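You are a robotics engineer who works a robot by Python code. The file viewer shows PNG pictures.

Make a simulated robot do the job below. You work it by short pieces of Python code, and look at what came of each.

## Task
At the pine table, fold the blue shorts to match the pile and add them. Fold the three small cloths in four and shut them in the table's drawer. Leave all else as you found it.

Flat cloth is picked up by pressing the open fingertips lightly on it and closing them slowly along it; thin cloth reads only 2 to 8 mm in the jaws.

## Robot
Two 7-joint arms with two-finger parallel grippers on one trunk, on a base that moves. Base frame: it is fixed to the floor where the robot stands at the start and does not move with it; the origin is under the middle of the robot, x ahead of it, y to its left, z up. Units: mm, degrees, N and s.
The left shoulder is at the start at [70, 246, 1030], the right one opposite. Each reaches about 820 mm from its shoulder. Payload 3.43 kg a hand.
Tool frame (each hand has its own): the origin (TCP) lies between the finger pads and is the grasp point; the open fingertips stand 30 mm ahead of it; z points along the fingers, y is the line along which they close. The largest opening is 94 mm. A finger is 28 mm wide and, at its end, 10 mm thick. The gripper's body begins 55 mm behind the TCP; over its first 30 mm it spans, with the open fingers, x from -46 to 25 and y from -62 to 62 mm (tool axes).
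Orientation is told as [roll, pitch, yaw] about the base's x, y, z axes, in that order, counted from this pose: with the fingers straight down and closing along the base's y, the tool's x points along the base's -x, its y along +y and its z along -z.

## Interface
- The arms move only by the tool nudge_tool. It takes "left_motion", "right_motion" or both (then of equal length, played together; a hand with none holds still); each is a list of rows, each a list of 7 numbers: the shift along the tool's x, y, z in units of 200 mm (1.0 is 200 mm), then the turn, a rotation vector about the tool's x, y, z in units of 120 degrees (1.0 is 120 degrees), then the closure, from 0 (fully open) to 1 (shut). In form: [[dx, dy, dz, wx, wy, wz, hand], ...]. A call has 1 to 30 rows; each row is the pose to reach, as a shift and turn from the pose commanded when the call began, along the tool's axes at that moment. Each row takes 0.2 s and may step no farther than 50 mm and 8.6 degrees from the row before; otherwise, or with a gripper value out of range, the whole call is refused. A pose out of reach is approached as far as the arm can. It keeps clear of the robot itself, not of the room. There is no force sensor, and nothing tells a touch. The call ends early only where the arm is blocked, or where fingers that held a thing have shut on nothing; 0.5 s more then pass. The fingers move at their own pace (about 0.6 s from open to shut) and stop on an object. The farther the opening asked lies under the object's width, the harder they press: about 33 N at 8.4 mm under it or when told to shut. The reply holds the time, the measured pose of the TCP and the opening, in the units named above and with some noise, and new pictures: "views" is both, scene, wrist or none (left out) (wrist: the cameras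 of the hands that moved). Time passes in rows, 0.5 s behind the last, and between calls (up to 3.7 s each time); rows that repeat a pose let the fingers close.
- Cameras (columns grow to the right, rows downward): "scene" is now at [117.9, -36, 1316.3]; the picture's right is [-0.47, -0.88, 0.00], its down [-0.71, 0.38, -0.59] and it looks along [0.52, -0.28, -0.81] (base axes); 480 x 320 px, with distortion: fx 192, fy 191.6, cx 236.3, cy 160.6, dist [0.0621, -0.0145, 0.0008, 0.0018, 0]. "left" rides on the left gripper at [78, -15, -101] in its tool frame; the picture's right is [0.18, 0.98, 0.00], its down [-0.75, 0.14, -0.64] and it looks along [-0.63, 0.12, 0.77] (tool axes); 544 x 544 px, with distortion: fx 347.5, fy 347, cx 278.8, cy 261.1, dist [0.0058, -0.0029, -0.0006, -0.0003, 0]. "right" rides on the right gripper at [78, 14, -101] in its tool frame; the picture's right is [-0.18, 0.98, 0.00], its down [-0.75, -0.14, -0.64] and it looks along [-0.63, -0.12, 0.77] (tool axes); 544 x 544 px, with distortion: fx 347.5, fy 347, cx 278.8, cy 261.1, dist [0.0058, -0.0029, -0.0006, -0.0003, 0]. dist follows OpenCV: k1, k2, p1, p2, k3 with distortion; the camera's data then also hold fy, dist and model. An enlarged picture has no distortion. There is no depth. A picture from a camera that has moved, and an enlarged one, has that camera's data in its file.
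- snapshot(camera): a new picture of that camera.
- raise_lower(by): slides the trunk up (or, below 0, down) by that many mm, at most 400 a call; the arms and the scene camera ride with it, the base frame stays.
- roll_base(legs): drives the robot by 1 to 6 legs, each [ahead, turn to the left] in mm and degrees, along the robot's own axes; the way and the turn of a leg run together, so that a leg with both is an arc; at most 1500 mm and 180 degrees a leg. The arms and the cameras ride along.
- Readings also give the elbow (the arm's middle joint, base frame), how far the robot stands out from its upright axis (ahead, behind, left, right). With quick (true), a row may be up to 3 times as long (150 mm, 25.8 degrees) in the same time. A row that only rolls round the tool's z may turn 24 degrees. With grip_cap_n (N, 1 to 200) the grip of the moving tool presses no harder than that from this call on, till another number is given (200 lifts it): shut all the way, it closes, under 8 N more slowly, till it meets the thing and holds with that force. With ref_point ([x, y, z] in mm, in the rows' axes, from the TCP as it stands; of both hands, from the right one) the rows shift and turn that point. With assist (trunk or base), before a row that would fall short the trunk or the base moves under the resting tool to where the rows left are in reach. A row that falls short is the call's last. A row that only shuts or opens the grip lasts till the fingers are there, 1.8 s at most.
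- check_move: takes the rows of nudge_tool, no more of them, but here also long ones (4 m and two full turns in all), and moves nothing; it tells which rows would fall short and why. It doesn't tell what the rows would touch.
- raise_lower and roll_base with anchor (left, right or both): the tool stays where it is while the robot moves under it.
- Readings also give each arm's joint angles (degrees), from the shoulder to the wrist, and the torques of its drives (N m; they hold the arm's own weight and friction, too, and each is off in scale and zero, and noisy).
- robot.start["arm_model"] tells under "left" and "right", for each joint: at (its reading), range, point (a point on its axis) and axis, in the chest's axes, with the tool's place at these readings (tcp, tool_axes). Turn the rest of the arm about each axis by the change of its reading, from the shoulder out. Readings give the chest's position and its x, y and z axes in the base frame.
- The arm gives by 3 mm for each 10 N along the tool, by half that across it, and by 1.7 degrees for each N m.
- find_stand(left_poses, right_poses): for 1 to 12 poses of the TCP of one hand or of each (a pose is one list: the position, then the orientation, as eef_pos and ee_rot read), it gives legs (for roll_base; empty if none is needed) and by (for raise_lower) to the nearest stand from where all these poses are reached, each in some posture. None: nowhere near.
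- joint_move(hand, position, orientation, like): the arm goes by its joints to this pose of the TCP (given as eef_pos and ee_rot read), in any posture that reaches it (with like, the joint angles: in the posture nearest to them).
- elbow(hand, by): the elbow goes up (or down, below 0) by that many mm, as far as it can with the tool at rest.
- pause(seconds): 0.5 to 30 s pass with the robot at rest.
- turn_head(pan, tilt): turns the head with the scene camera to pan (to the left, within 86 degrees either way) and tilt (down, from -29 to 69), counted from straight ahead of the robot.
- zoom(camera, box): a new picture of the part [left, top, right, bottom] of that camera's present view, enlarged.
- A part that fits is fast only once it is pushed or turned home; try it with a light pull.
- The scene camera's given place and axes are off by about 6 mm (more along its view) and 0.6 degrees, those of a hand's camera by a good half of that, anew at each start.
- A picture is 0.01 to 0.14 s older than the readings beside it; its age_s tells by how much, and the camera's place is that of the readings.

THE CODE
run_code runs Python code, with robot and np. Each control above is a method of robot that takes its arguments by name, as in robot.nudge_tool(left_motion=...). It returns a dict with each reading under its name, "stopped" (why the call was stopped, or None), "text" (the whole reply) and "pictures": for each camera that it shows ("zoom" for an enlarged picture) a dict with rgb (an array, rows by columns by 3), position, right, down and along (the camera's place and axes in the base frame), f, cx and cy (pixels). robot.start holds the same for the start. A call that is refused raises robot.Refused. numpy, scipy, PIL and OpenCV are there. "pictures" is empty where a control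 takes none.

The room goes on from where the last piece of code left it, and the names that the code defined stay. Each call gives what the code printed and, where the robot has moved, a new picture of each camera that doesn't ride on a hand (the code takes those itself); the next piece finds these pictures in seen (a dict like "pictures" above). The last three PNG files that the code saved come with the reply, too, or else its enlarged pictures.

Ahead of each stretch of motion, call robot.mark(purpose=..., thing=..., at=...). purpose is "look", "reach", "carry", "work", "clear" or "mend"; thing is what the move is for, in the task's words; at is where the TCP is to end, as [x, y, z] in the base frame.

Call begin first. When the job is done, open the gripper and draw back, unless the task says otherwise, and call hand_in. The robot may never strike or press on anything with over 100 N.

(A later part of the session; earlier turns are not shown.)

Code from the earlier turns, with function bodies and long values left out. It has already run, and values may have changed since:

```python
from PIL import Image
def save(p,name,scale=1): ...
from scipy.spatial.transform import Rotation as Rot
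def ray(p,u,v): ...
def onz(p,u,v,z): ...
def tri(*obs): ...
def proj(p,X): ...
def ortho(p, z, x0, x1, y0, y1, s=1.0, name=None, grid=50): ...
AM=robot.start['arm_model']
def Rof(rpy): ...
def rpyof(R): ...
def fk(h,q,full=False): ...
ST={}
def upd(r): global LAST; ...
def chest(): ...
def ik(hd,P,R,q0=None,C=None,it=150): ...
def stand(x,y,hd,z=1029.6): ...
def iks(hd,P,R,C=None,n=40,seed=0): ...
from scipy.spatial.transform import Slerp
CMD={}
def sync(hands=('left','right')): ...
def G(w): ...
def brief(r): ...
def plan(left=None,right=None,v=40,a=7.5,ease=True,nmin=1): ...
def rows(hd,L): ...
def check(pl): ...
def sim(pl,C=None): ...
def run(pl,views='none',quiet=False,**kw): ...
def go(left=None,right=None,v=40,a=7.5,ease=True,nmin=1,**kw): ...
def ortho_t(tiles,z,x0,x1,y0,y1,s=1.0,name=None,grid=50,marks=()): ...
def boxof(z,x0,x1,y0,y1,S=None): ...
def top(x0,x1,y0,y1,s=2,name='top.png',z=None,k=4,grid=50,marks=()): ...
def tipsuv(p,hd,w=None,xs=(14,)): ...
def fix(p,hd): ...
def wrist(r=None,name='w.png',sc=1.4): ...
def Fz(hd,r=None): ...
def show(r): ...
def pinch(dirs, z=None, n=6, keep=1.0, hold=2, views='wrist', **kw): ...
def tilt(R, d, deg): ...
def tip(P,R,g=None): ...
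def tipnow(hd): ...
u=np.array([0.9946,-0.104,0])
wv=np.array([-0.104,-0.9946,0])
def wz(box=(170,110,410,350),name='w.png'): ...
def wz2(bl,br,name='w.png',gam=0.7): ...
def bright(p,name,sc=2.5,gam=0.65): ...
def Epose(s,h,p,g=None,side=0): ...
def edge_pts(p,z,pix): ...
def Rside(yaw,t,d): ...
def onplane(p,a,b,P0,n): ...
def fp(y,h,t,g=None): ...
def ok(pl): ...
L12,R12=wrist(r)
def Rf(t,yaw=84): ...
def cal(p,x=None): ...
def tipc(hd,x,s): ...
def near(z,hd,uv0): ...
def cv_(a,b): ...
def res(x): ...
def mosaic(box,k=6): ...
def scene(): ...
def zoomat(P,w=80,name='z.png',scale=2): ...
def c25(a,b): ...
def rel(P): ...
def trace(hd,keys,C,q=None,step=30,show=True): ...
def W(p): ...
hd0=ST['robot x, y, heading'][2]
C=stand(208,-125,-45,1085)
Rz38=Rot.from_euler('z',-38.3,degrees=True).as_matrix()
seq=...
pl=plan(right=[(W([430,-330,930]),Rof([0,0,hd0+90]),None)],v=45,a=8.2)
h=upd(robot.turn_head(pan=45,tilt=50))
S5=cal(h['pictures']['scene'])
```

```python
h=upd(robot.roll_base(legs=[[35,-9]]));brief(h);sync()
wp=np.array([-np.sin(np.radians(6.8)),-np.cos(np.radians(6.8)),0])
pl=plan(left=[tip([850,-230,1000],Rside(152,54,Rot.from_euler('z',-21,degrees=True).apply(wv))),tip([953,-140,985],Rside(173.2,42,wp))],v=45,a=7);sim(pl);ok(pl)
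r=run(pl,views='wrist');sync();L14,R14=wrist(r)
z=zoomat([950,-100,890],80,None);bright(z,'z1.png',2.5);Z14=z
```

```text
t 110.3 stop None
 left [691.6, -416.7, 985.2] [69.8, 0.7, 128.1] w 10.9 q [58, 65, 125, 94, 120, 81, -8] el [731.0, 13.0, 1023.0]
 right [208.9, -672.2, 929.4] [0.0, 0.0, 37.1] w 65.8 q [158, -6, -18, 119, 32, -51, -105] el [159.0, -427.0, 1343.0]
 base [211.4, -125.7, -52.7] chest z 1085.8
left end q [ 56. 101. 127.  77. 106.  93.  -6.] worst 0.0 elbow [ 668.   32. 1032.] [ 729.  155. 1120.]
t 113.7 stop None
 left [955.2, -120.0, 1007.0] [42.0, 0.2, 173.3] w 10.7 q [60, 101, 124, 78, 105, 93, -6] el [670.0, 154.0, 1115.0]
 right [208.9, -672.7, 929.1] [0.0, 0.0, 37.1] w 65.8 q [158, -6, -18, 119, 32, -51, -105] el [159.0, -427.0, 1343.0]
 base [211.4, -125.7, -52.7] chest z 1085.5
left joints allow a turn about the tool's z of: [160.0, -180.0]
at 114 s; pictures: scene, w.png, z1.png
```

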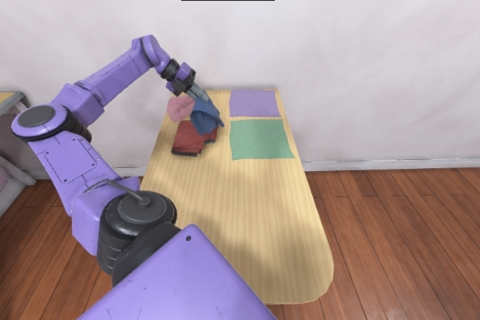

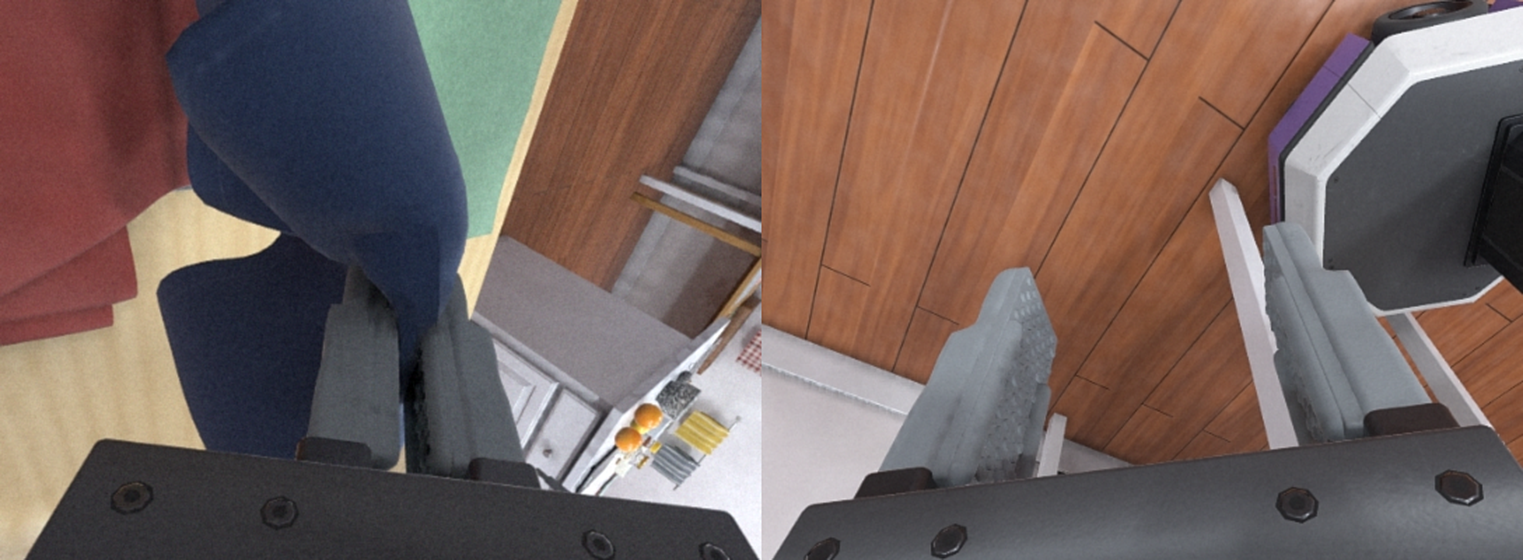

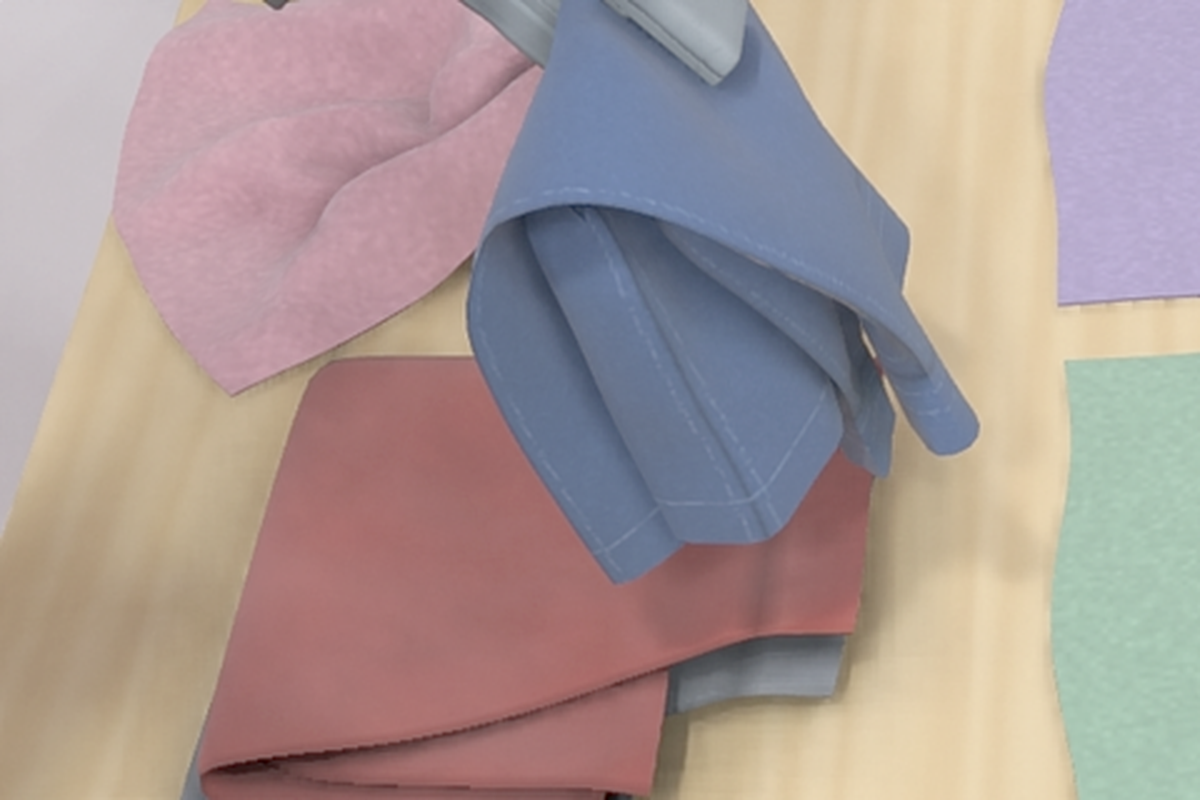

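```python
def lp(y,z,t,g=None,dx=0): return tip([969+0.119*(y+23)+dx,y,z],Rside(173.2,t,wp),g)
pl=plan(left=[lp(-122,955,44),lp(-85,910,48),lp(-50,875,52)],v=22,a=6);sim(pl);ok(pl)
r=run(pl,views='wrist');sync();L14,R14=wrist(r)
z=zoomat([950,-90,850],80,None);bright(z,'z1.png',2.5);Z14=z
```

```text
left end q [ 59. 102.  97.  63. 134.  90. -38.] worst 0.3 elbow [ 661.  156. 1104.] [ 668.  164. 1115.]
t 116.2 stop None
 left [968.3, -27.1, 893.8] [51.8, -0.1, 173.0] w 10.4 q [59, 102, 97, 63, 134, 90, -38] el [666.0, 159.0, 1104.0]
 right [208.9, -672.7, 929.1] [0.0, 0.0, 37.1] w 65.8 q [158, -6, -18, 119, 32, -51, -105] el [159.0, -427.0, 1343.0]
 base [211.4, -125.7, -52.7] chest z 1085.8
left joints allow a turn about the tool's z of: [130.0, -210.0]
at 116 s; pictures: scene, w.png, z1.png
```

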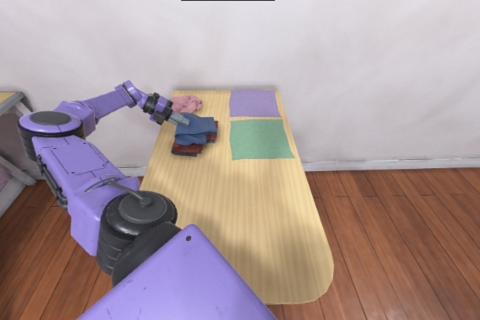

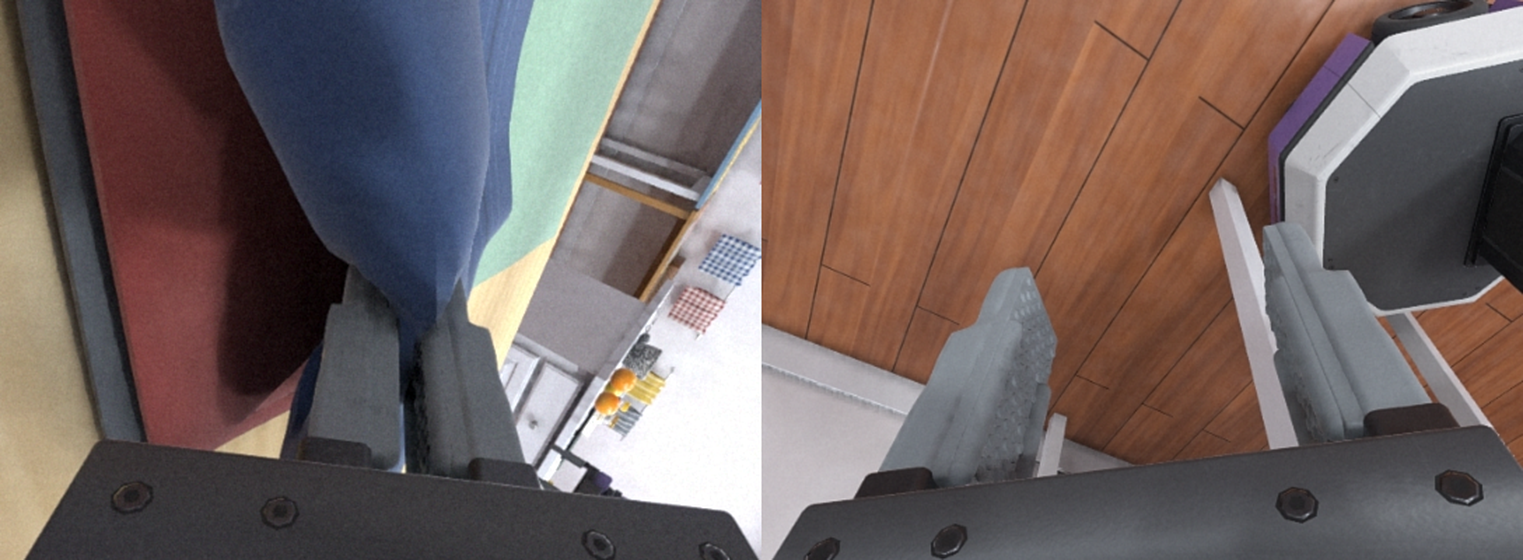

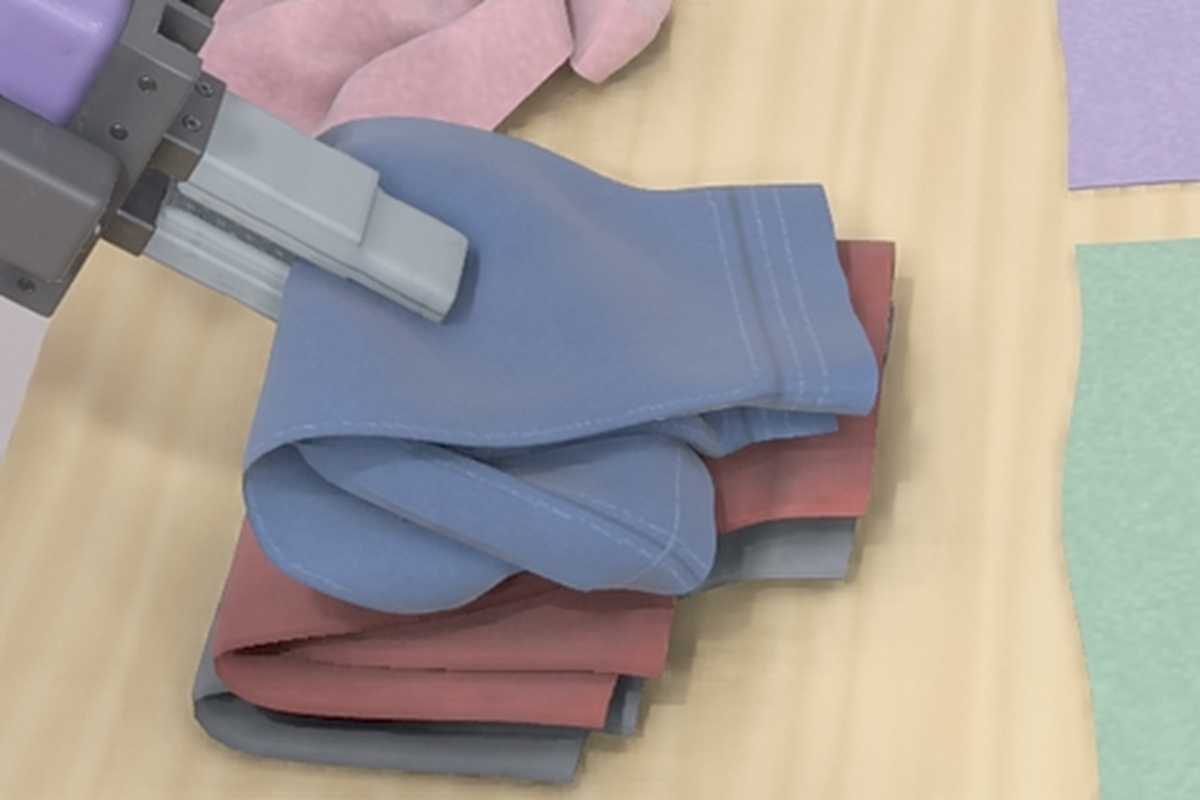

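```python
robot.mark(purpose='mend',thing='the folded blue shorts',at=[971,-2,866])
pl=plan(left=[lp(-85,925,50),lp(-115,975,52,dx=-10),lp(-130,978,54,dx=-48)],v=30,a=6);sim(pl);ok(pl)
r=run(pl,views='wrist');sync();L14,R14=wrist(r)
z=zoomat([920,-110,880],80,None);bright(z,'z1.png',2.5);Z14=z
print(ST['left_joint angles'])
```

```text
left end q [ 65. 113. 109.  89. 130.  80. -12.] worst 0.0 elbow [ 627.  161. 1107.] [ 665.  192. 1131.]
t 118.2 stop None
 left [911.5, -105.3, 995.7] [54.1, -0.2, 173.5] w 10.4 q [63, 113, 109, 90, 131, 80, -13] el [626.0, 191.0, 1134.0]
 right [209.2, -672.8, 929.0] [0.0, 0.0, 37.1] w 65.8 q [158, -6, -18, 119, 32, -51, -105] el [159.0, -427.0, 1342.0]
 base [211.4, -125.7, -52.7] chest z 1085.3
left joints allow a turn about the tool's z of: [160.0, -200.0]
[63.2, 113.0, 109.4, 89.5, 130.7, 80.1, -12.6]
at 120 s; pictures: scene, w.png, z1.png
```

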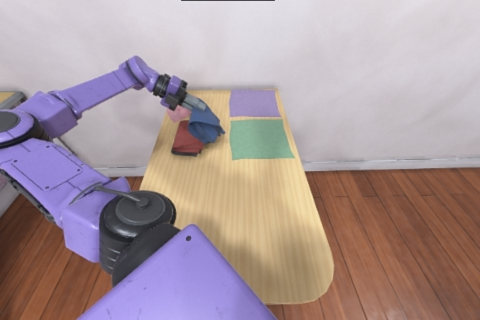

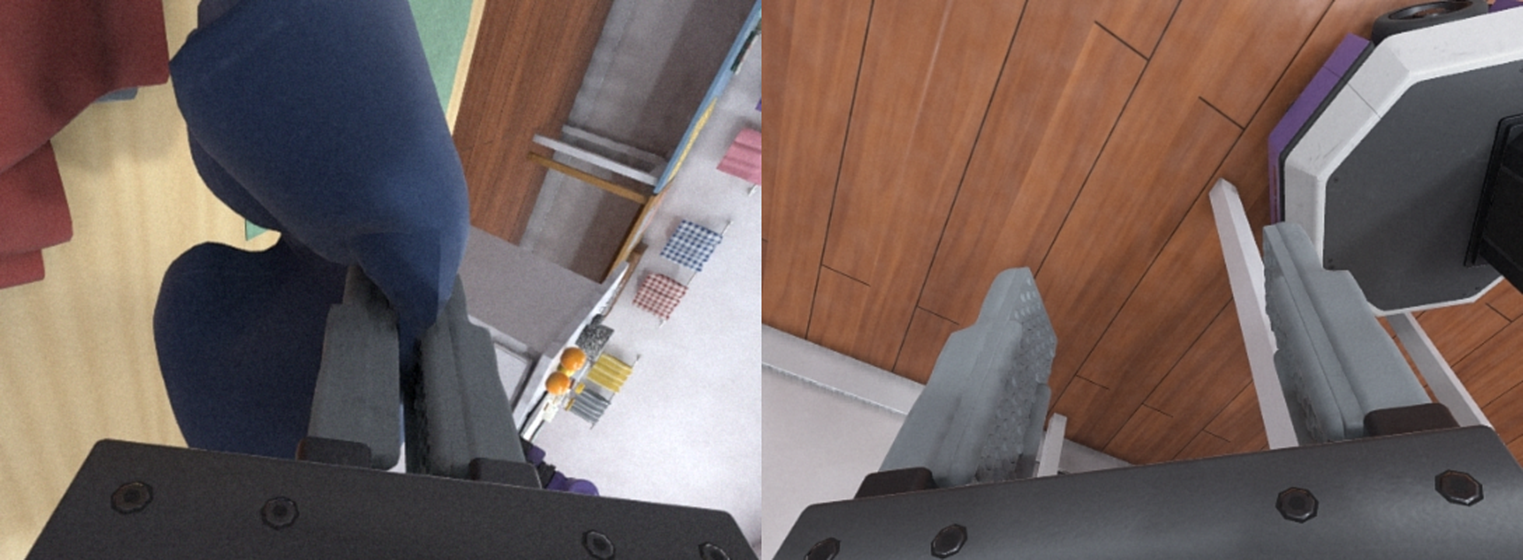

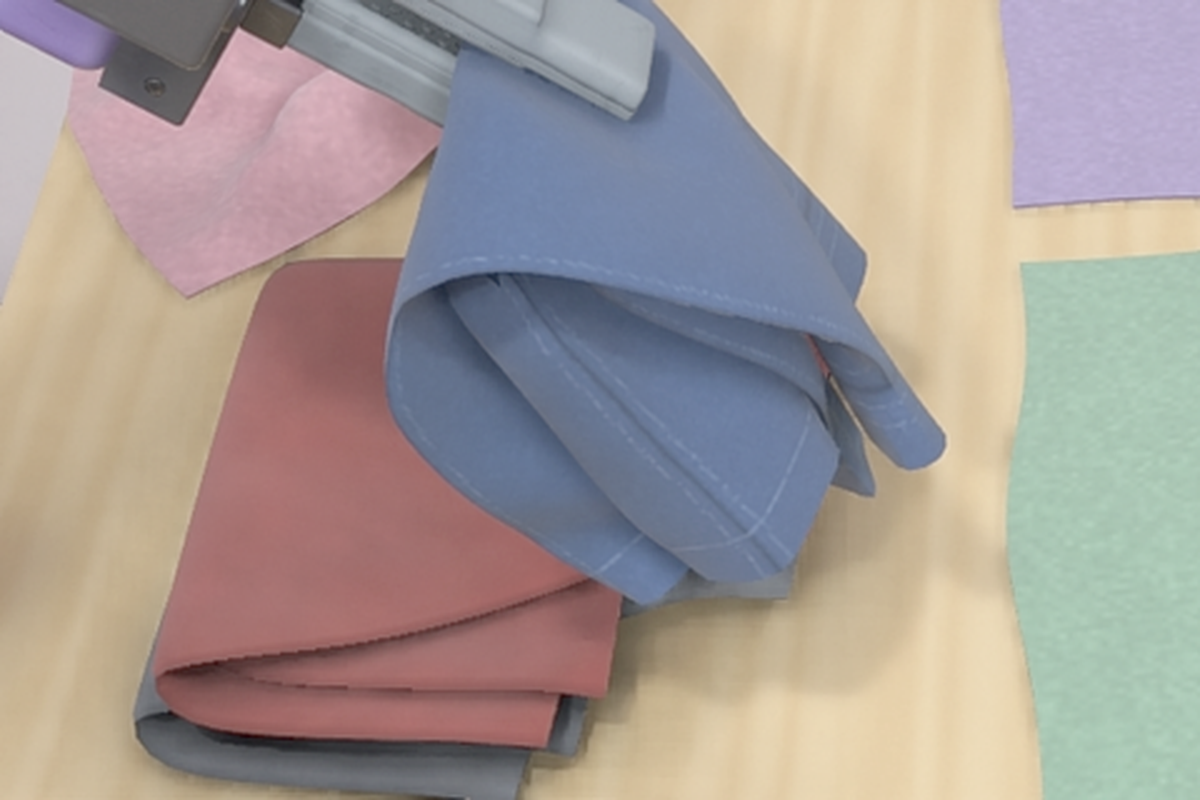

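```python
T=tipnow('left');print(T.round())
def onsphere(p,a,b,C,r):
    o,d=ray(p,a,b);t=(C-o)@d;h2=r*r-np.linalg.norm(C-o-t*d)**2
    return [(o+d*(t+s*np.sqrt(max(h2,0)))).round() for s in(-1,1)]
for nm,(a,b,rr) in dict(lowleg=(645,605,128),upleg=(775,578,118),waistA=(925,465,138),waistB=(872,495,135),waistfar=(865,262,150),foldnear=(392,340,100)).items():
    print(nm,onsphere(Z14,*c25(a,b),T,rr))
```

```text
[ 909. -129.  978.]
lowleg [array([ 791., -125.,  927.]), array([ 862., -118.,  860.])]
upleg [array([ 819., -154.,  905.]), array([ 841., -153.,  884.])]
waistA [array([ 785., -190.,  966.]), array([ 909., -195.,  856.])]
waistB [array([ 784., -178.,  960.]), array([ 903., -179.,  853.])]
waistfar [array([ 777., -181., 1028.]), array([ 989., -185.,  864.])]
foldnear [array([822., -79., 983.]), array([919., -61., 906.])]
at 120 s; pictures: none, as the robot has not moved
```

```python
def lq(x,y,z,t,g=None): return tip([x,y,z],Rside(173.2,t,wp),g)
pl=plan(left=[lq(906,-122,950,54),lq(912,-98,915,54),lq(938,-62,882,54)],v=18,a=6);sim(pl);ok(pl)
r=run(pl,views='wrist');sync();L14,R14=wrist(r)
z=zoomat([930,-90,850],80,None);bright(z,'z1.png',2.5);Z14=z
```

```text
left end q [ 64. 108.  93.  74. 137.  84. -35.] worst 0.3 elbow [ 625.  179. 1113.] [ 646.  193. 1133.]
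t 122.8 stop None
 left [941.3, -39.0, 899.9] [54.1, -0.1, 172.9] w 10.4 q [65, 107, 92, 73, 136, 85, -35] el [646.0, 178.0, 1111.0]
 right [208.9, -672.7, 929.1] [0.0, 0.0, 37.1] w 65.8 q [158, -6, -18, 119, 32, -50, -105] el [159.0, -428.0, 1343.0]
 base [211.4, -125.7, -52.7] chest z 1086.5
left joints allow a turn about the tool's z of: [140.0, -220.0]
at 124 s; pictures: scene, w.png, z1.png
```

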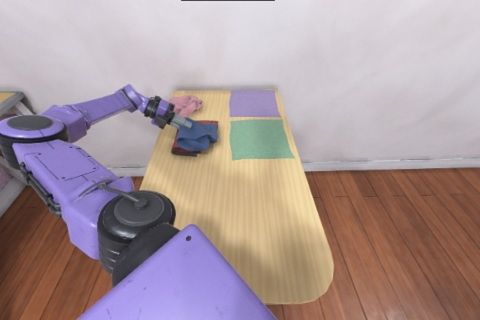

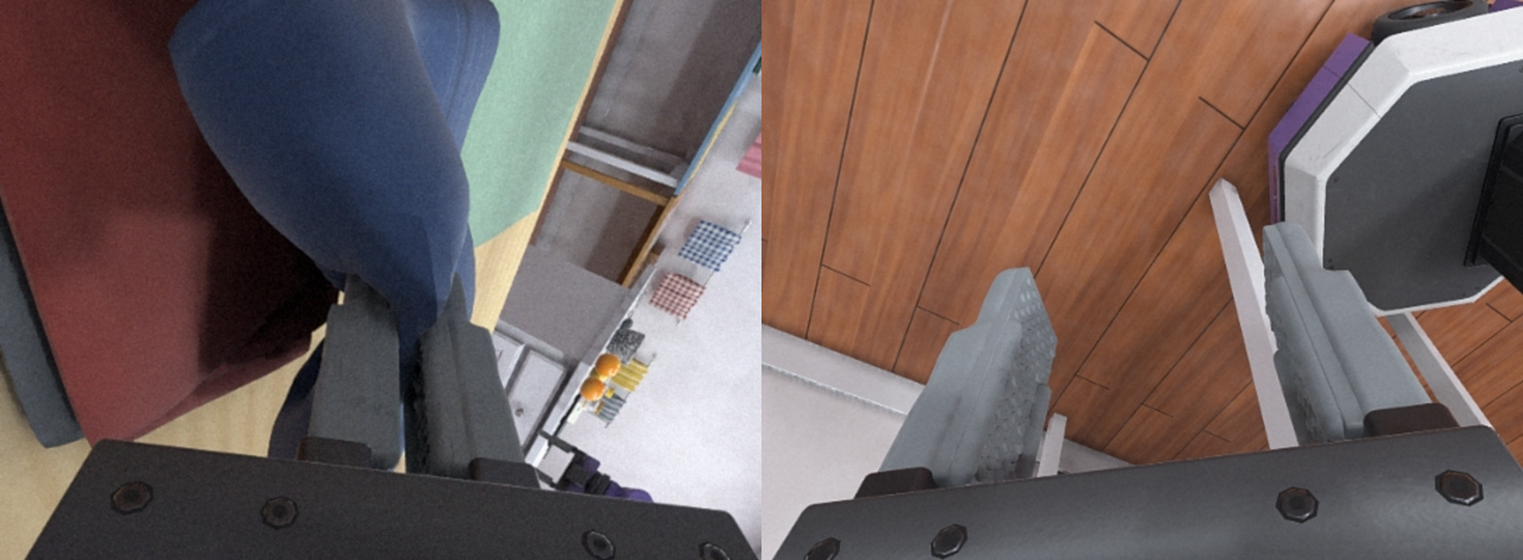

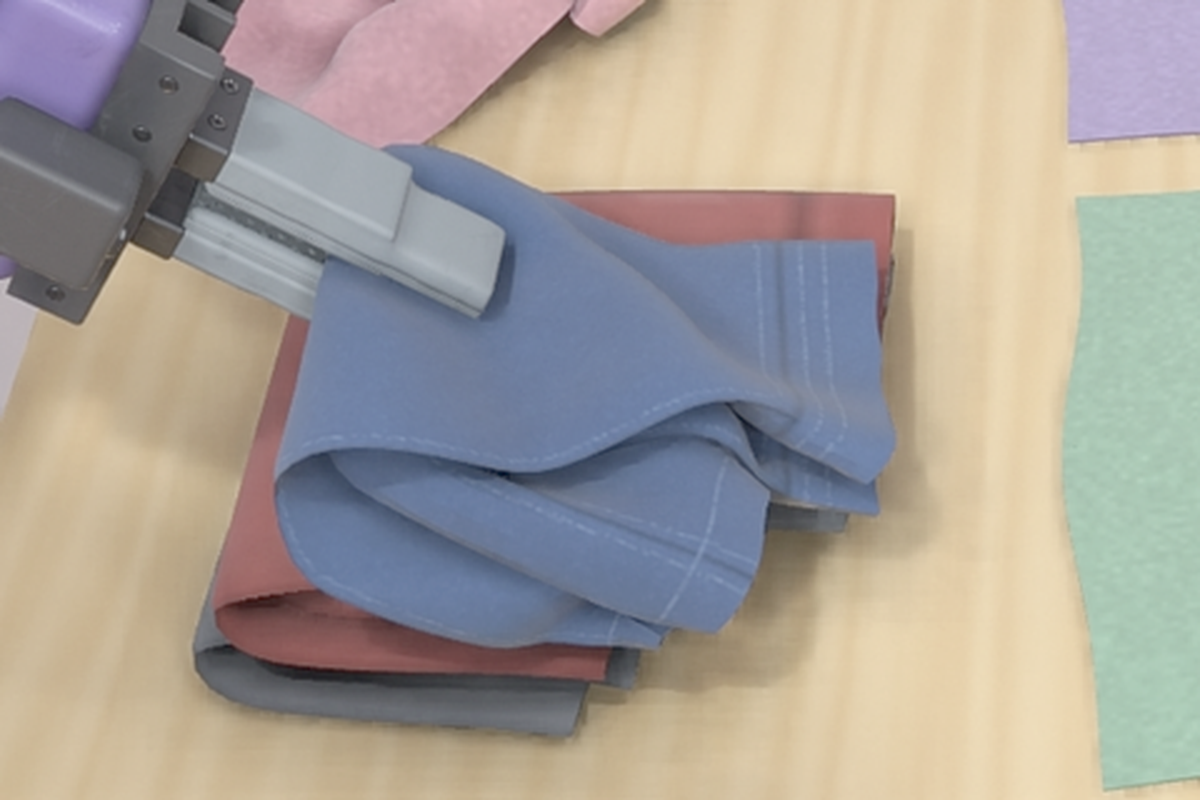

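```python
robot.mark(purpose='carry',thing='the folded blue shorts',at=[968,2,868])
pl=plan(left=[lq(957,-40,868,55),lq(965,-22,850,56)],v=14,a=6);sim(pl);ok(pl)
r=run(pl,views='wrist');sync();L14,R14=wrist(r)
z=zoomat([950,-70,840],80,None);bright(z,'z1.png',2.5);Z14=z
```

```text
left end q [ 64.  99.  85.  55. 141.  96. -49.] worst 0.2 elbow [ 649.  153. 1091.] [ 672.  176. 1109.]
t 125.8 stop None
 left [967.0, 3.2, 867.1] [55.9, 0.3, 173.5] w 10.4 q [66, 100, 83, 56, 141, 95, -49] el [670.0, 155.0, 1091.0]
 right [208.6, -672.8, 929.0] [0.0, -0.1, 37.1] w 65.8 q [158, -6, -18, 119, 32, -50, -105] el [160.0, -428.0, 1343.0]
 base [211.4, -125.7, -52.7] chest z 1086.5
left joints allow a turn about the tool's z of: [120.0, -220.0]
at 128 s; pictures: scene, w.png, z1.png
```

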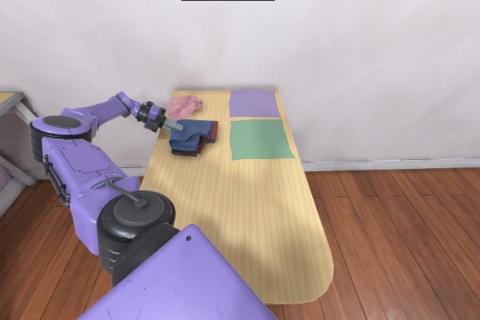

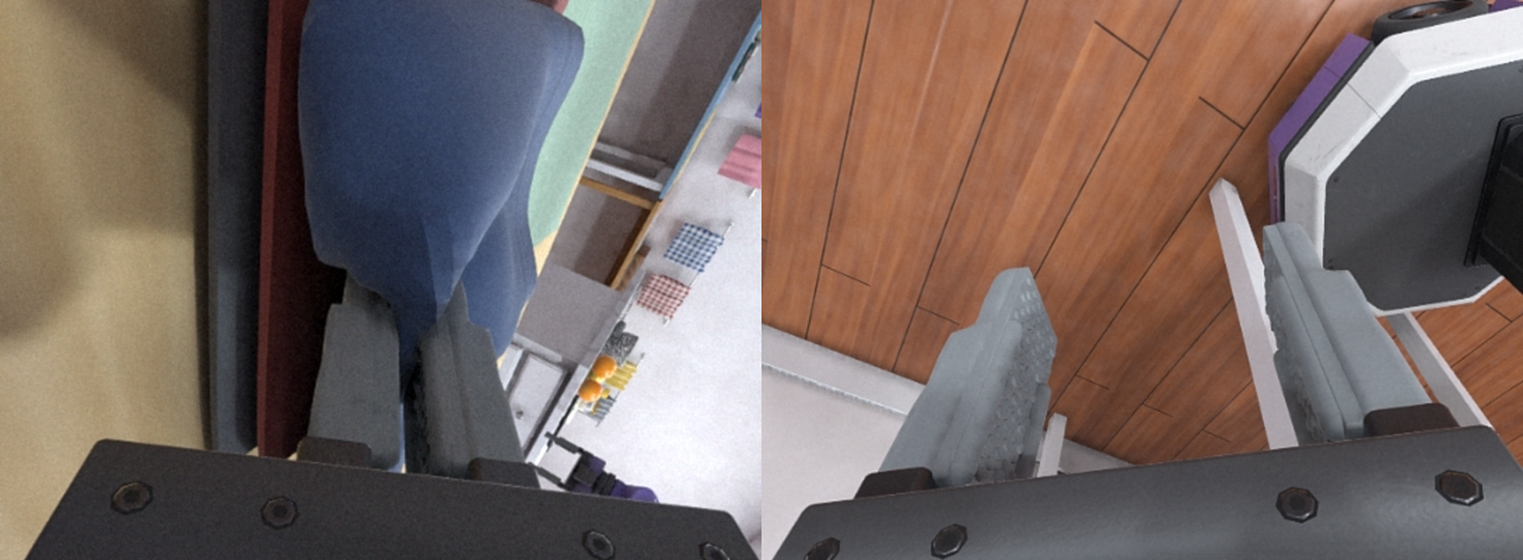

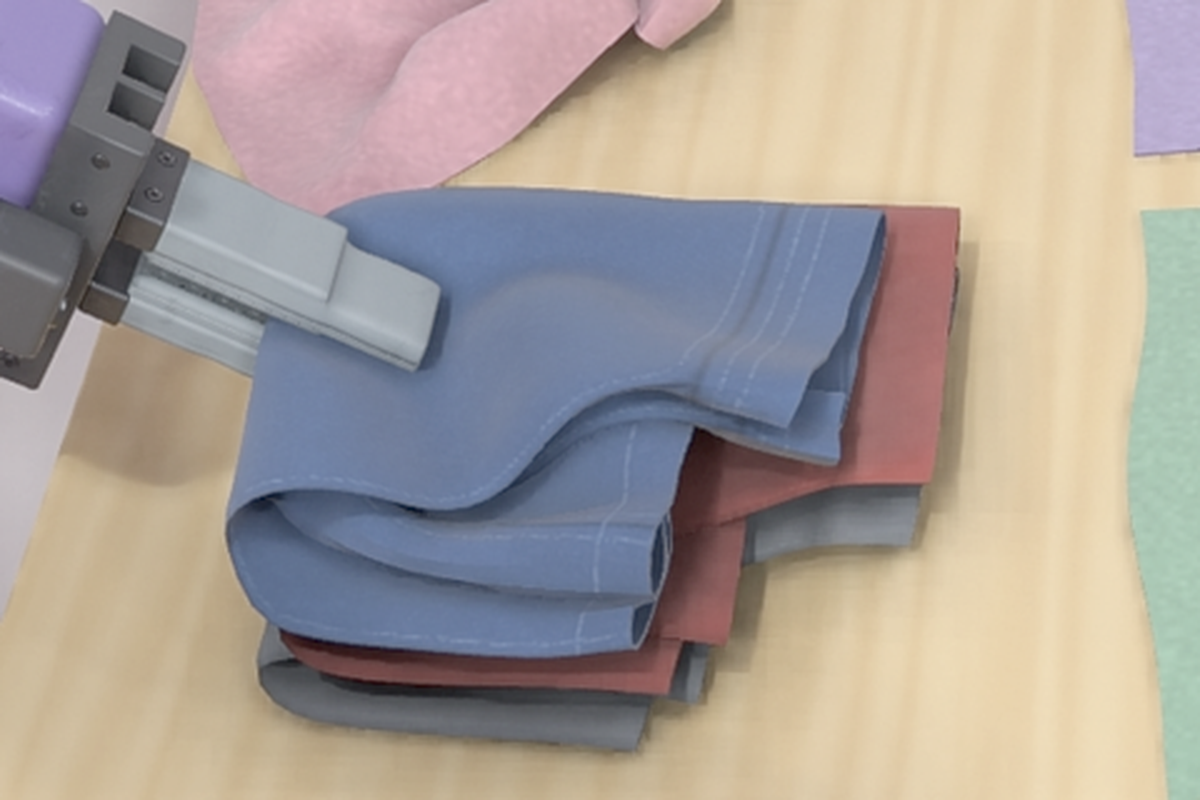

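```python
robot.mark(purpose='clear',thing='the folded blue shorts',at=[974,65,885])
pl=plan(left=[lq(965,-25,850,56,G(26)),lq(967,-5,851,56,G(30)),lq(972,38,862,54)],v=14,a=6);sim(pl);ok(pl)
r=run(pl,views='wrist');sync();L14,R14=wrist(r)
z=zoomat([950,-70,840],80,None);bright(z,'z1.png',2.5);Z14=z
```

```text
left end q [ 64.  97.  83.  41. 134. 110. -59.] worst 0.1 elbow [ 672.  146. 1085.] [ 678.  153. 1090.]
t 129.8 stop None
 left [975.8, 62.4, 879.3] [54.2, 0.0, 173.0] w 29.4 q [65, 96, 82, 40, 134, 111, -60] el [680.0, 143.0, 1083.0]
 right [208.8, -672.8, 929.1] [0.0, 0.0, 37.1] w 65.8 q [158, -6, -18, 119, 32, -50, -105] el [160.0, -428.0, 1343.0]
 base [211.4, -125.7, -52.7] chest z 1086.5
left joints allow a turn about the tool's z of: [110.0, -230.0]
at 130 s; pictures: scene, w.png, z1.png
```

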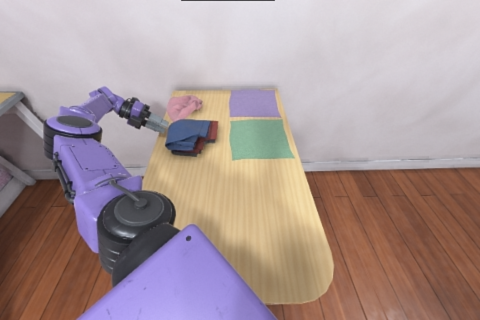

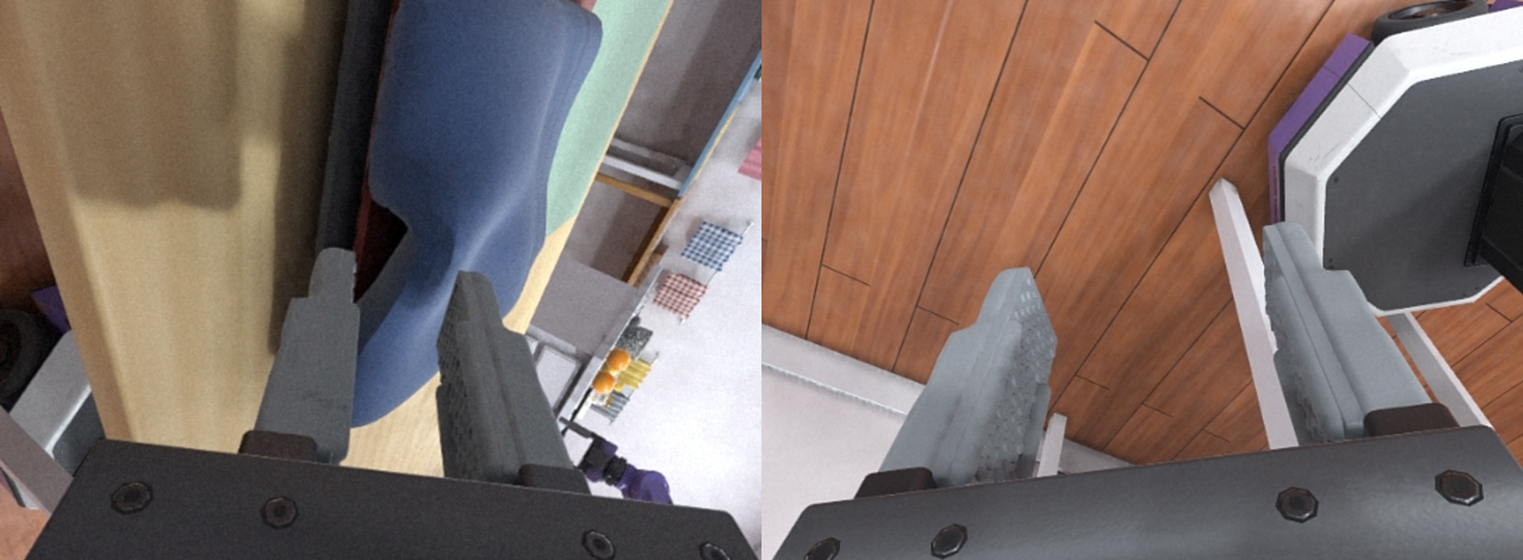

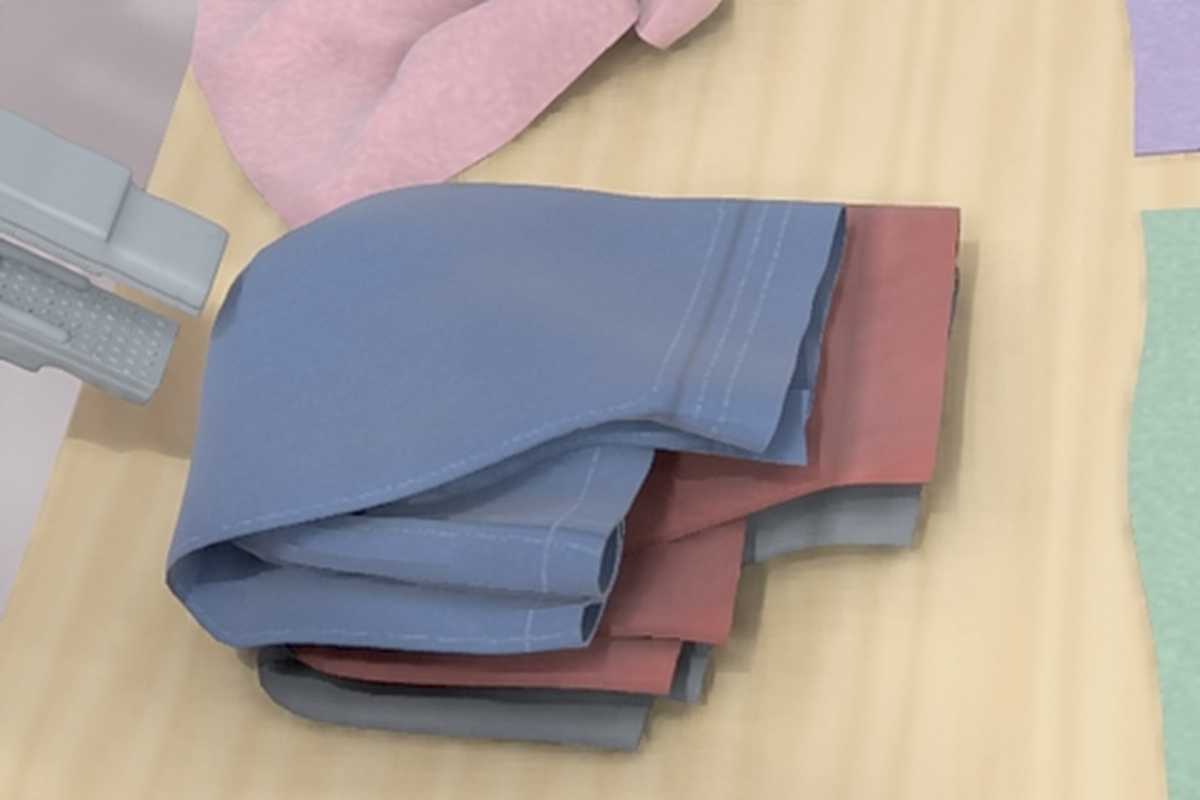

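```python
robot.mark(purpose='work',thing='the folded blue shorts',at=[968,-50,870])
pl=plan(left=[lq(972,25,905,36),lq(968,-45,915,5,G(34))],v=35,a=8);sim(pl);ok(pl)
r=run(pl,views='wrist');sync();L15,R15=wrist(r)
save(L15,'l.png',1.8)
z=zoomat([950,-70,840],80,None);bright(z,'z1.png',2.5);Z15=z
```

```text
left end q [ 56.  97. 127.  78.  61. 112.  -8.] worst 0.2 elbow [ 652.  142. 1092.] [ 680.  172. 1122.]
t 131.9 stop None
 left [968.8, -42.5, 944.2] [5.2, -0.1, 173.5] w 32.5 q [48, 98, 133, 78, 64, 110, -7] el [680.0, 141.0, 1114.0]
 right [209.0, -672.6, 929.2] [0.0, 0.0, 37.1] w 65.8 q [158, -6, -18, 119, 32, -51, -105] el [160.0, -427.0, 1343.0]
 base [211.4, -125.7, -52.7] chest z 1085.7
left joints allow a turn about the tool's z of: [160.0, -180.0]
at 132 s; pictures: scene, w.png, l.png, z1.png
```

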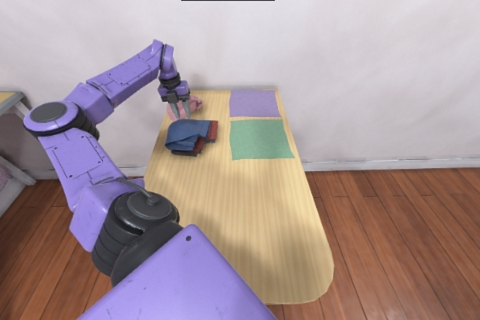

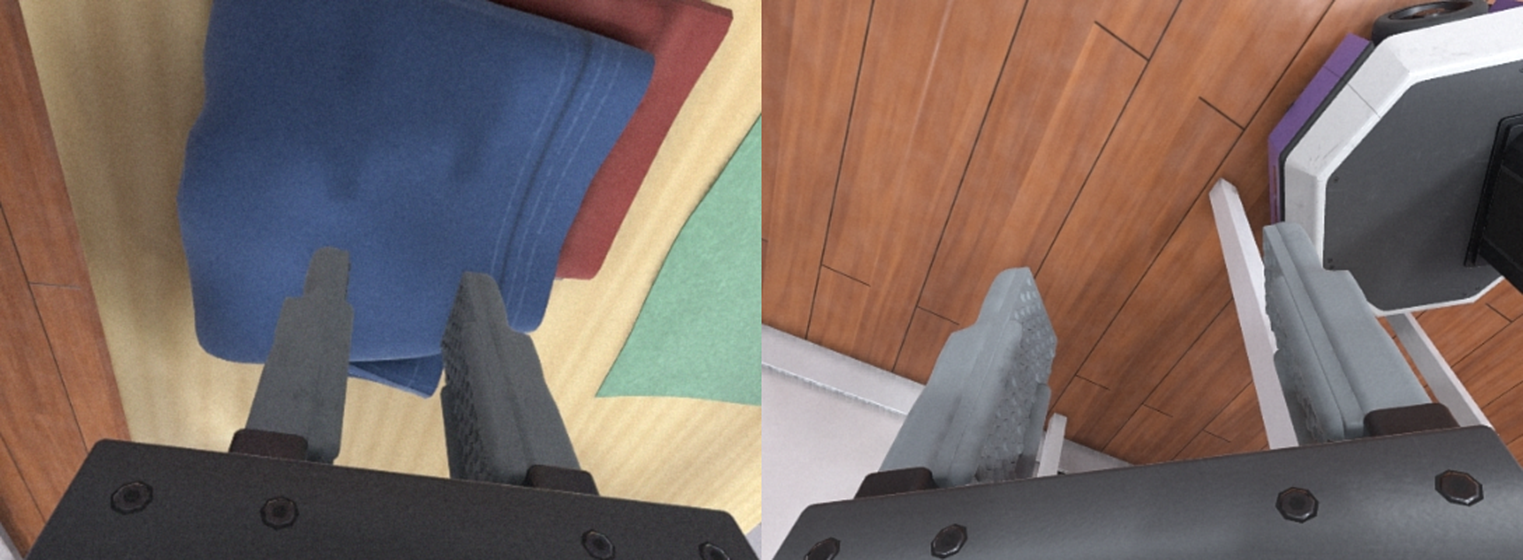

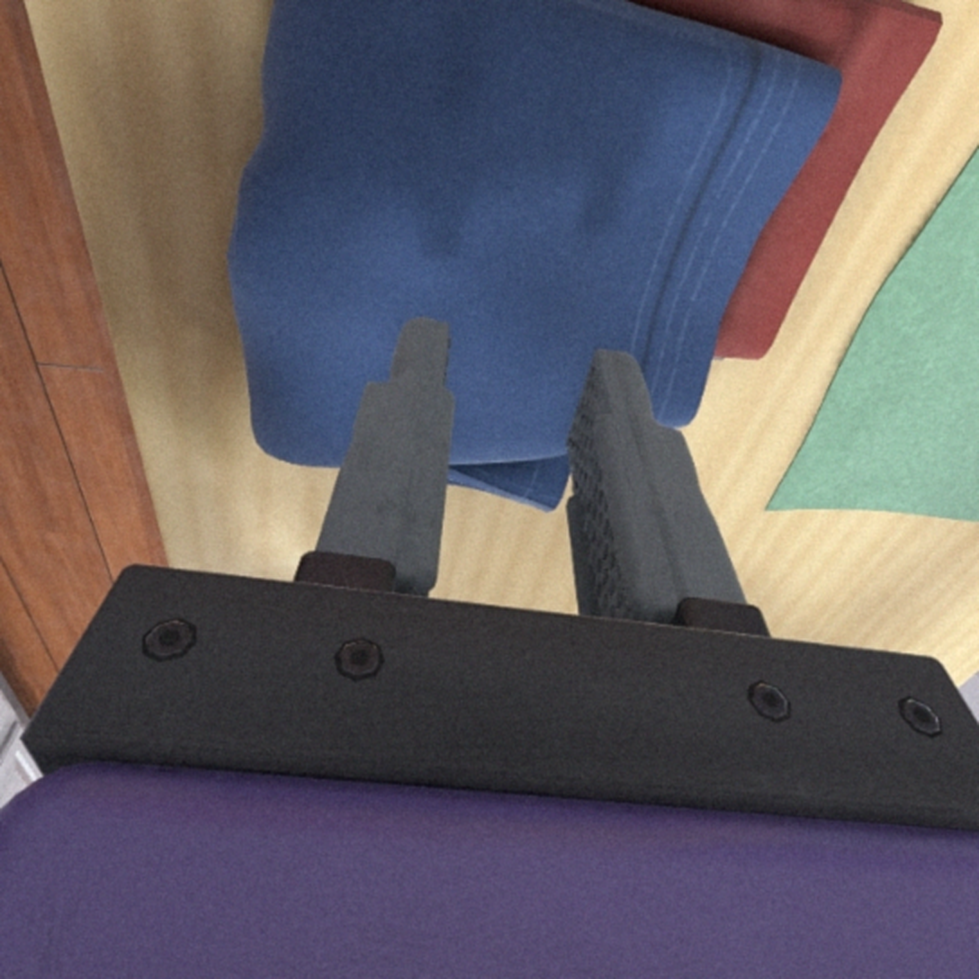

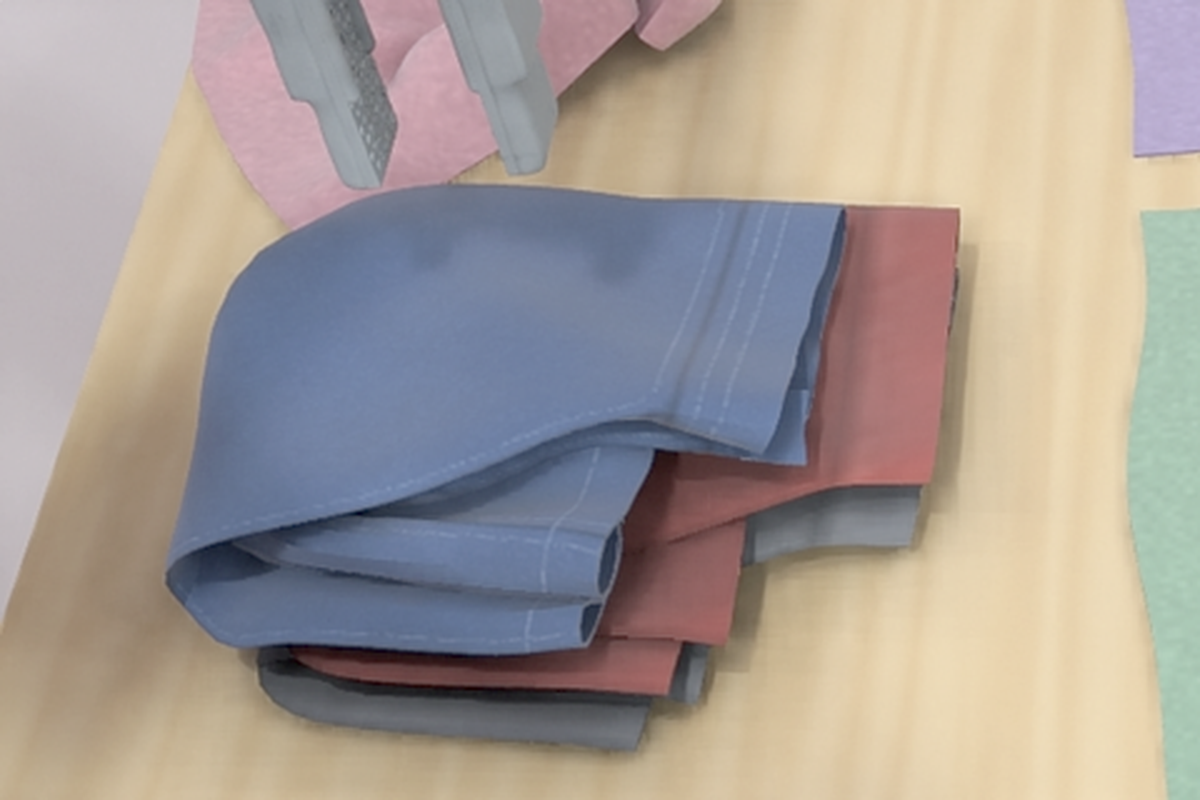

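```python
def c18(a,b): return (a/1.8-0.22,b/1.8-0.22)
for k,(a,b) in {'red waist far':((959,208),(941,14)),'red waist near':((931,484),(765,357)),'blue waist far':((845,206),(840,71)),'blue waist near':((765,452),(694,422)),'blue fold near':((172,565),(265,452)),'blue hem':((610,598),(553,509))}.items():
    print(k,tri((Z15,*c25(*a)),(L15,*c18(*b))))
print(tri((Z15,*c25(1142,211)),(L12,0,0)) if 0 else '', onz(Z15,*c25(1142,211),803).round(),onz(L15,*c18(767,509),803).round())
a=ortho_t([L15],848,820,1100,-220,80,2.6,grid=20);b=ortho_t([Z15],848,820,1100,-220,80,2.6,grid=20)
Image.fromarray(np.hstack([a,b])).save('o2.png')
```

```text
red waist far (array([1041.8, -176.5,  824.1]), [0.9, 0.9])
red waist near (array([ 923.7, -162.5,  821.6]), [1.7, 1.7])
blue waist far (array([1027.7, -142.5,  839.6]), [0.8, 0.8])
blue waist near (array([ 911.6, -121.9,  851.8]), [4.6, 4.6])
blue fold near (array([892.4,  39. , 846.1]), [0.6, 0.6])
blue hem (array([862.2, -77. , 848.4]), [0.9, 0.9])
 [1060. -236.  803.] [ 816. -213.  803.]
at 132 s; pictures: o2.png
```

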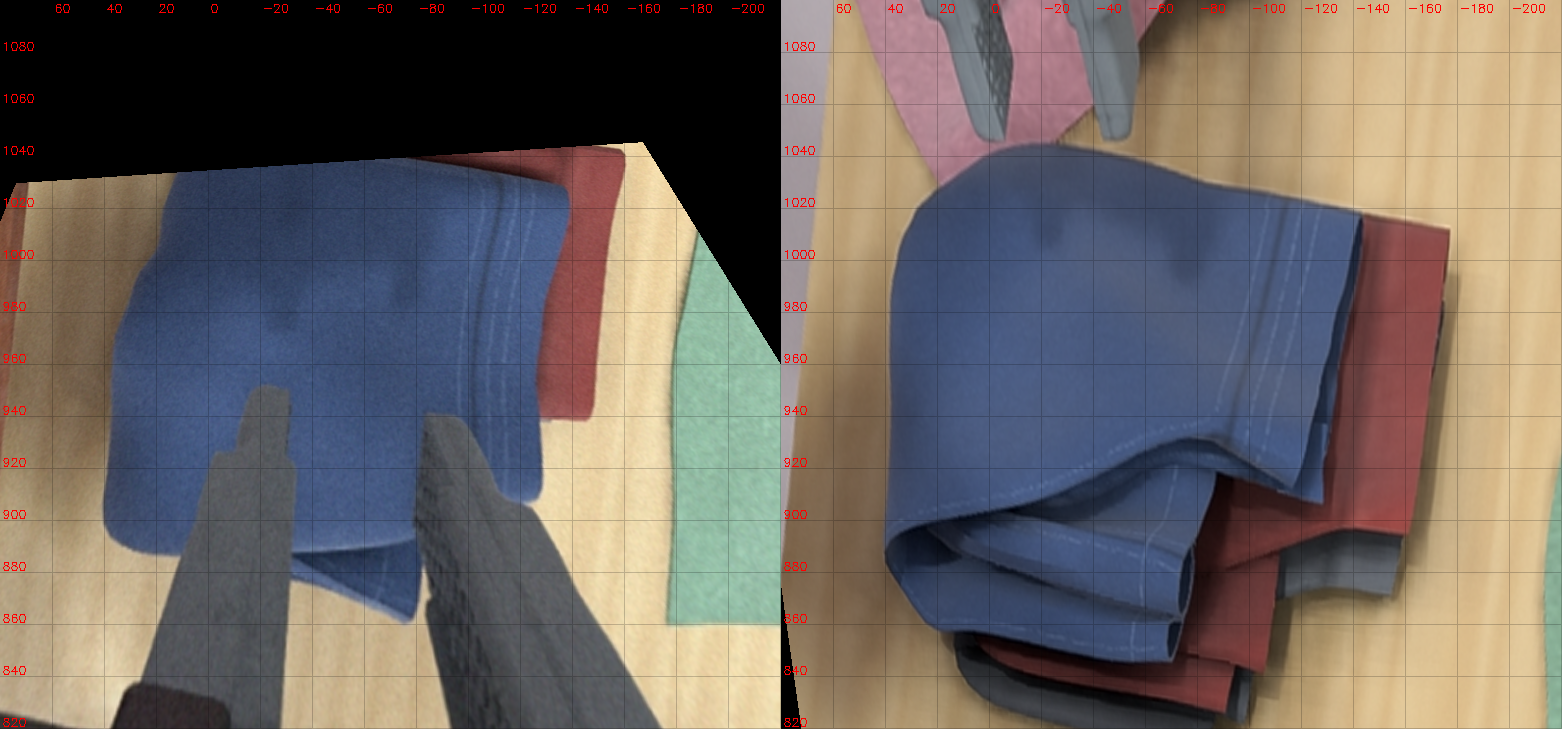

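```python
R173=Rof([0,0,173.2])
pl=plan(left=[tip([955,-32,875],R173),tip([953,-30,841],R173)],v=[25,12]);ok(pl)
r=run(pl,views='wrist');show(r);L15,R15=wrist(r)
z=zoomat([950,-70,840],80,None);bright(z,'z1.png',2.5);Z15=z
```

```text
t 133.5 stop None
 left [952.1, -29.7, 873.4] [-0.1, 0.1, 173.1] w 32.5 q [56, 100, 114, 85, 66, 98, 1] el [673.0, 151.0, 1109.0]
 right [208.3, -672.7, 929.0] [0.0, -0.1, 37.1] w 65.8 q [158, -6, -18, 119, 32, -51, -105] el [159.0, -427.0, 1343.0]
 base [211.4, -125.7, -52.7] chest z 1085.7
left joints allow a turn about the tool's z of: [170.0, -170.0]
left cmd 871.0 z 873.4 tq [ 4.33  5.58 -2.74] | right cmd 929.2 z 929.0 tq [11.2  -1.48 -6.01] 1085.7
at 134 s; pictures: scene, w.png, z1.png
```

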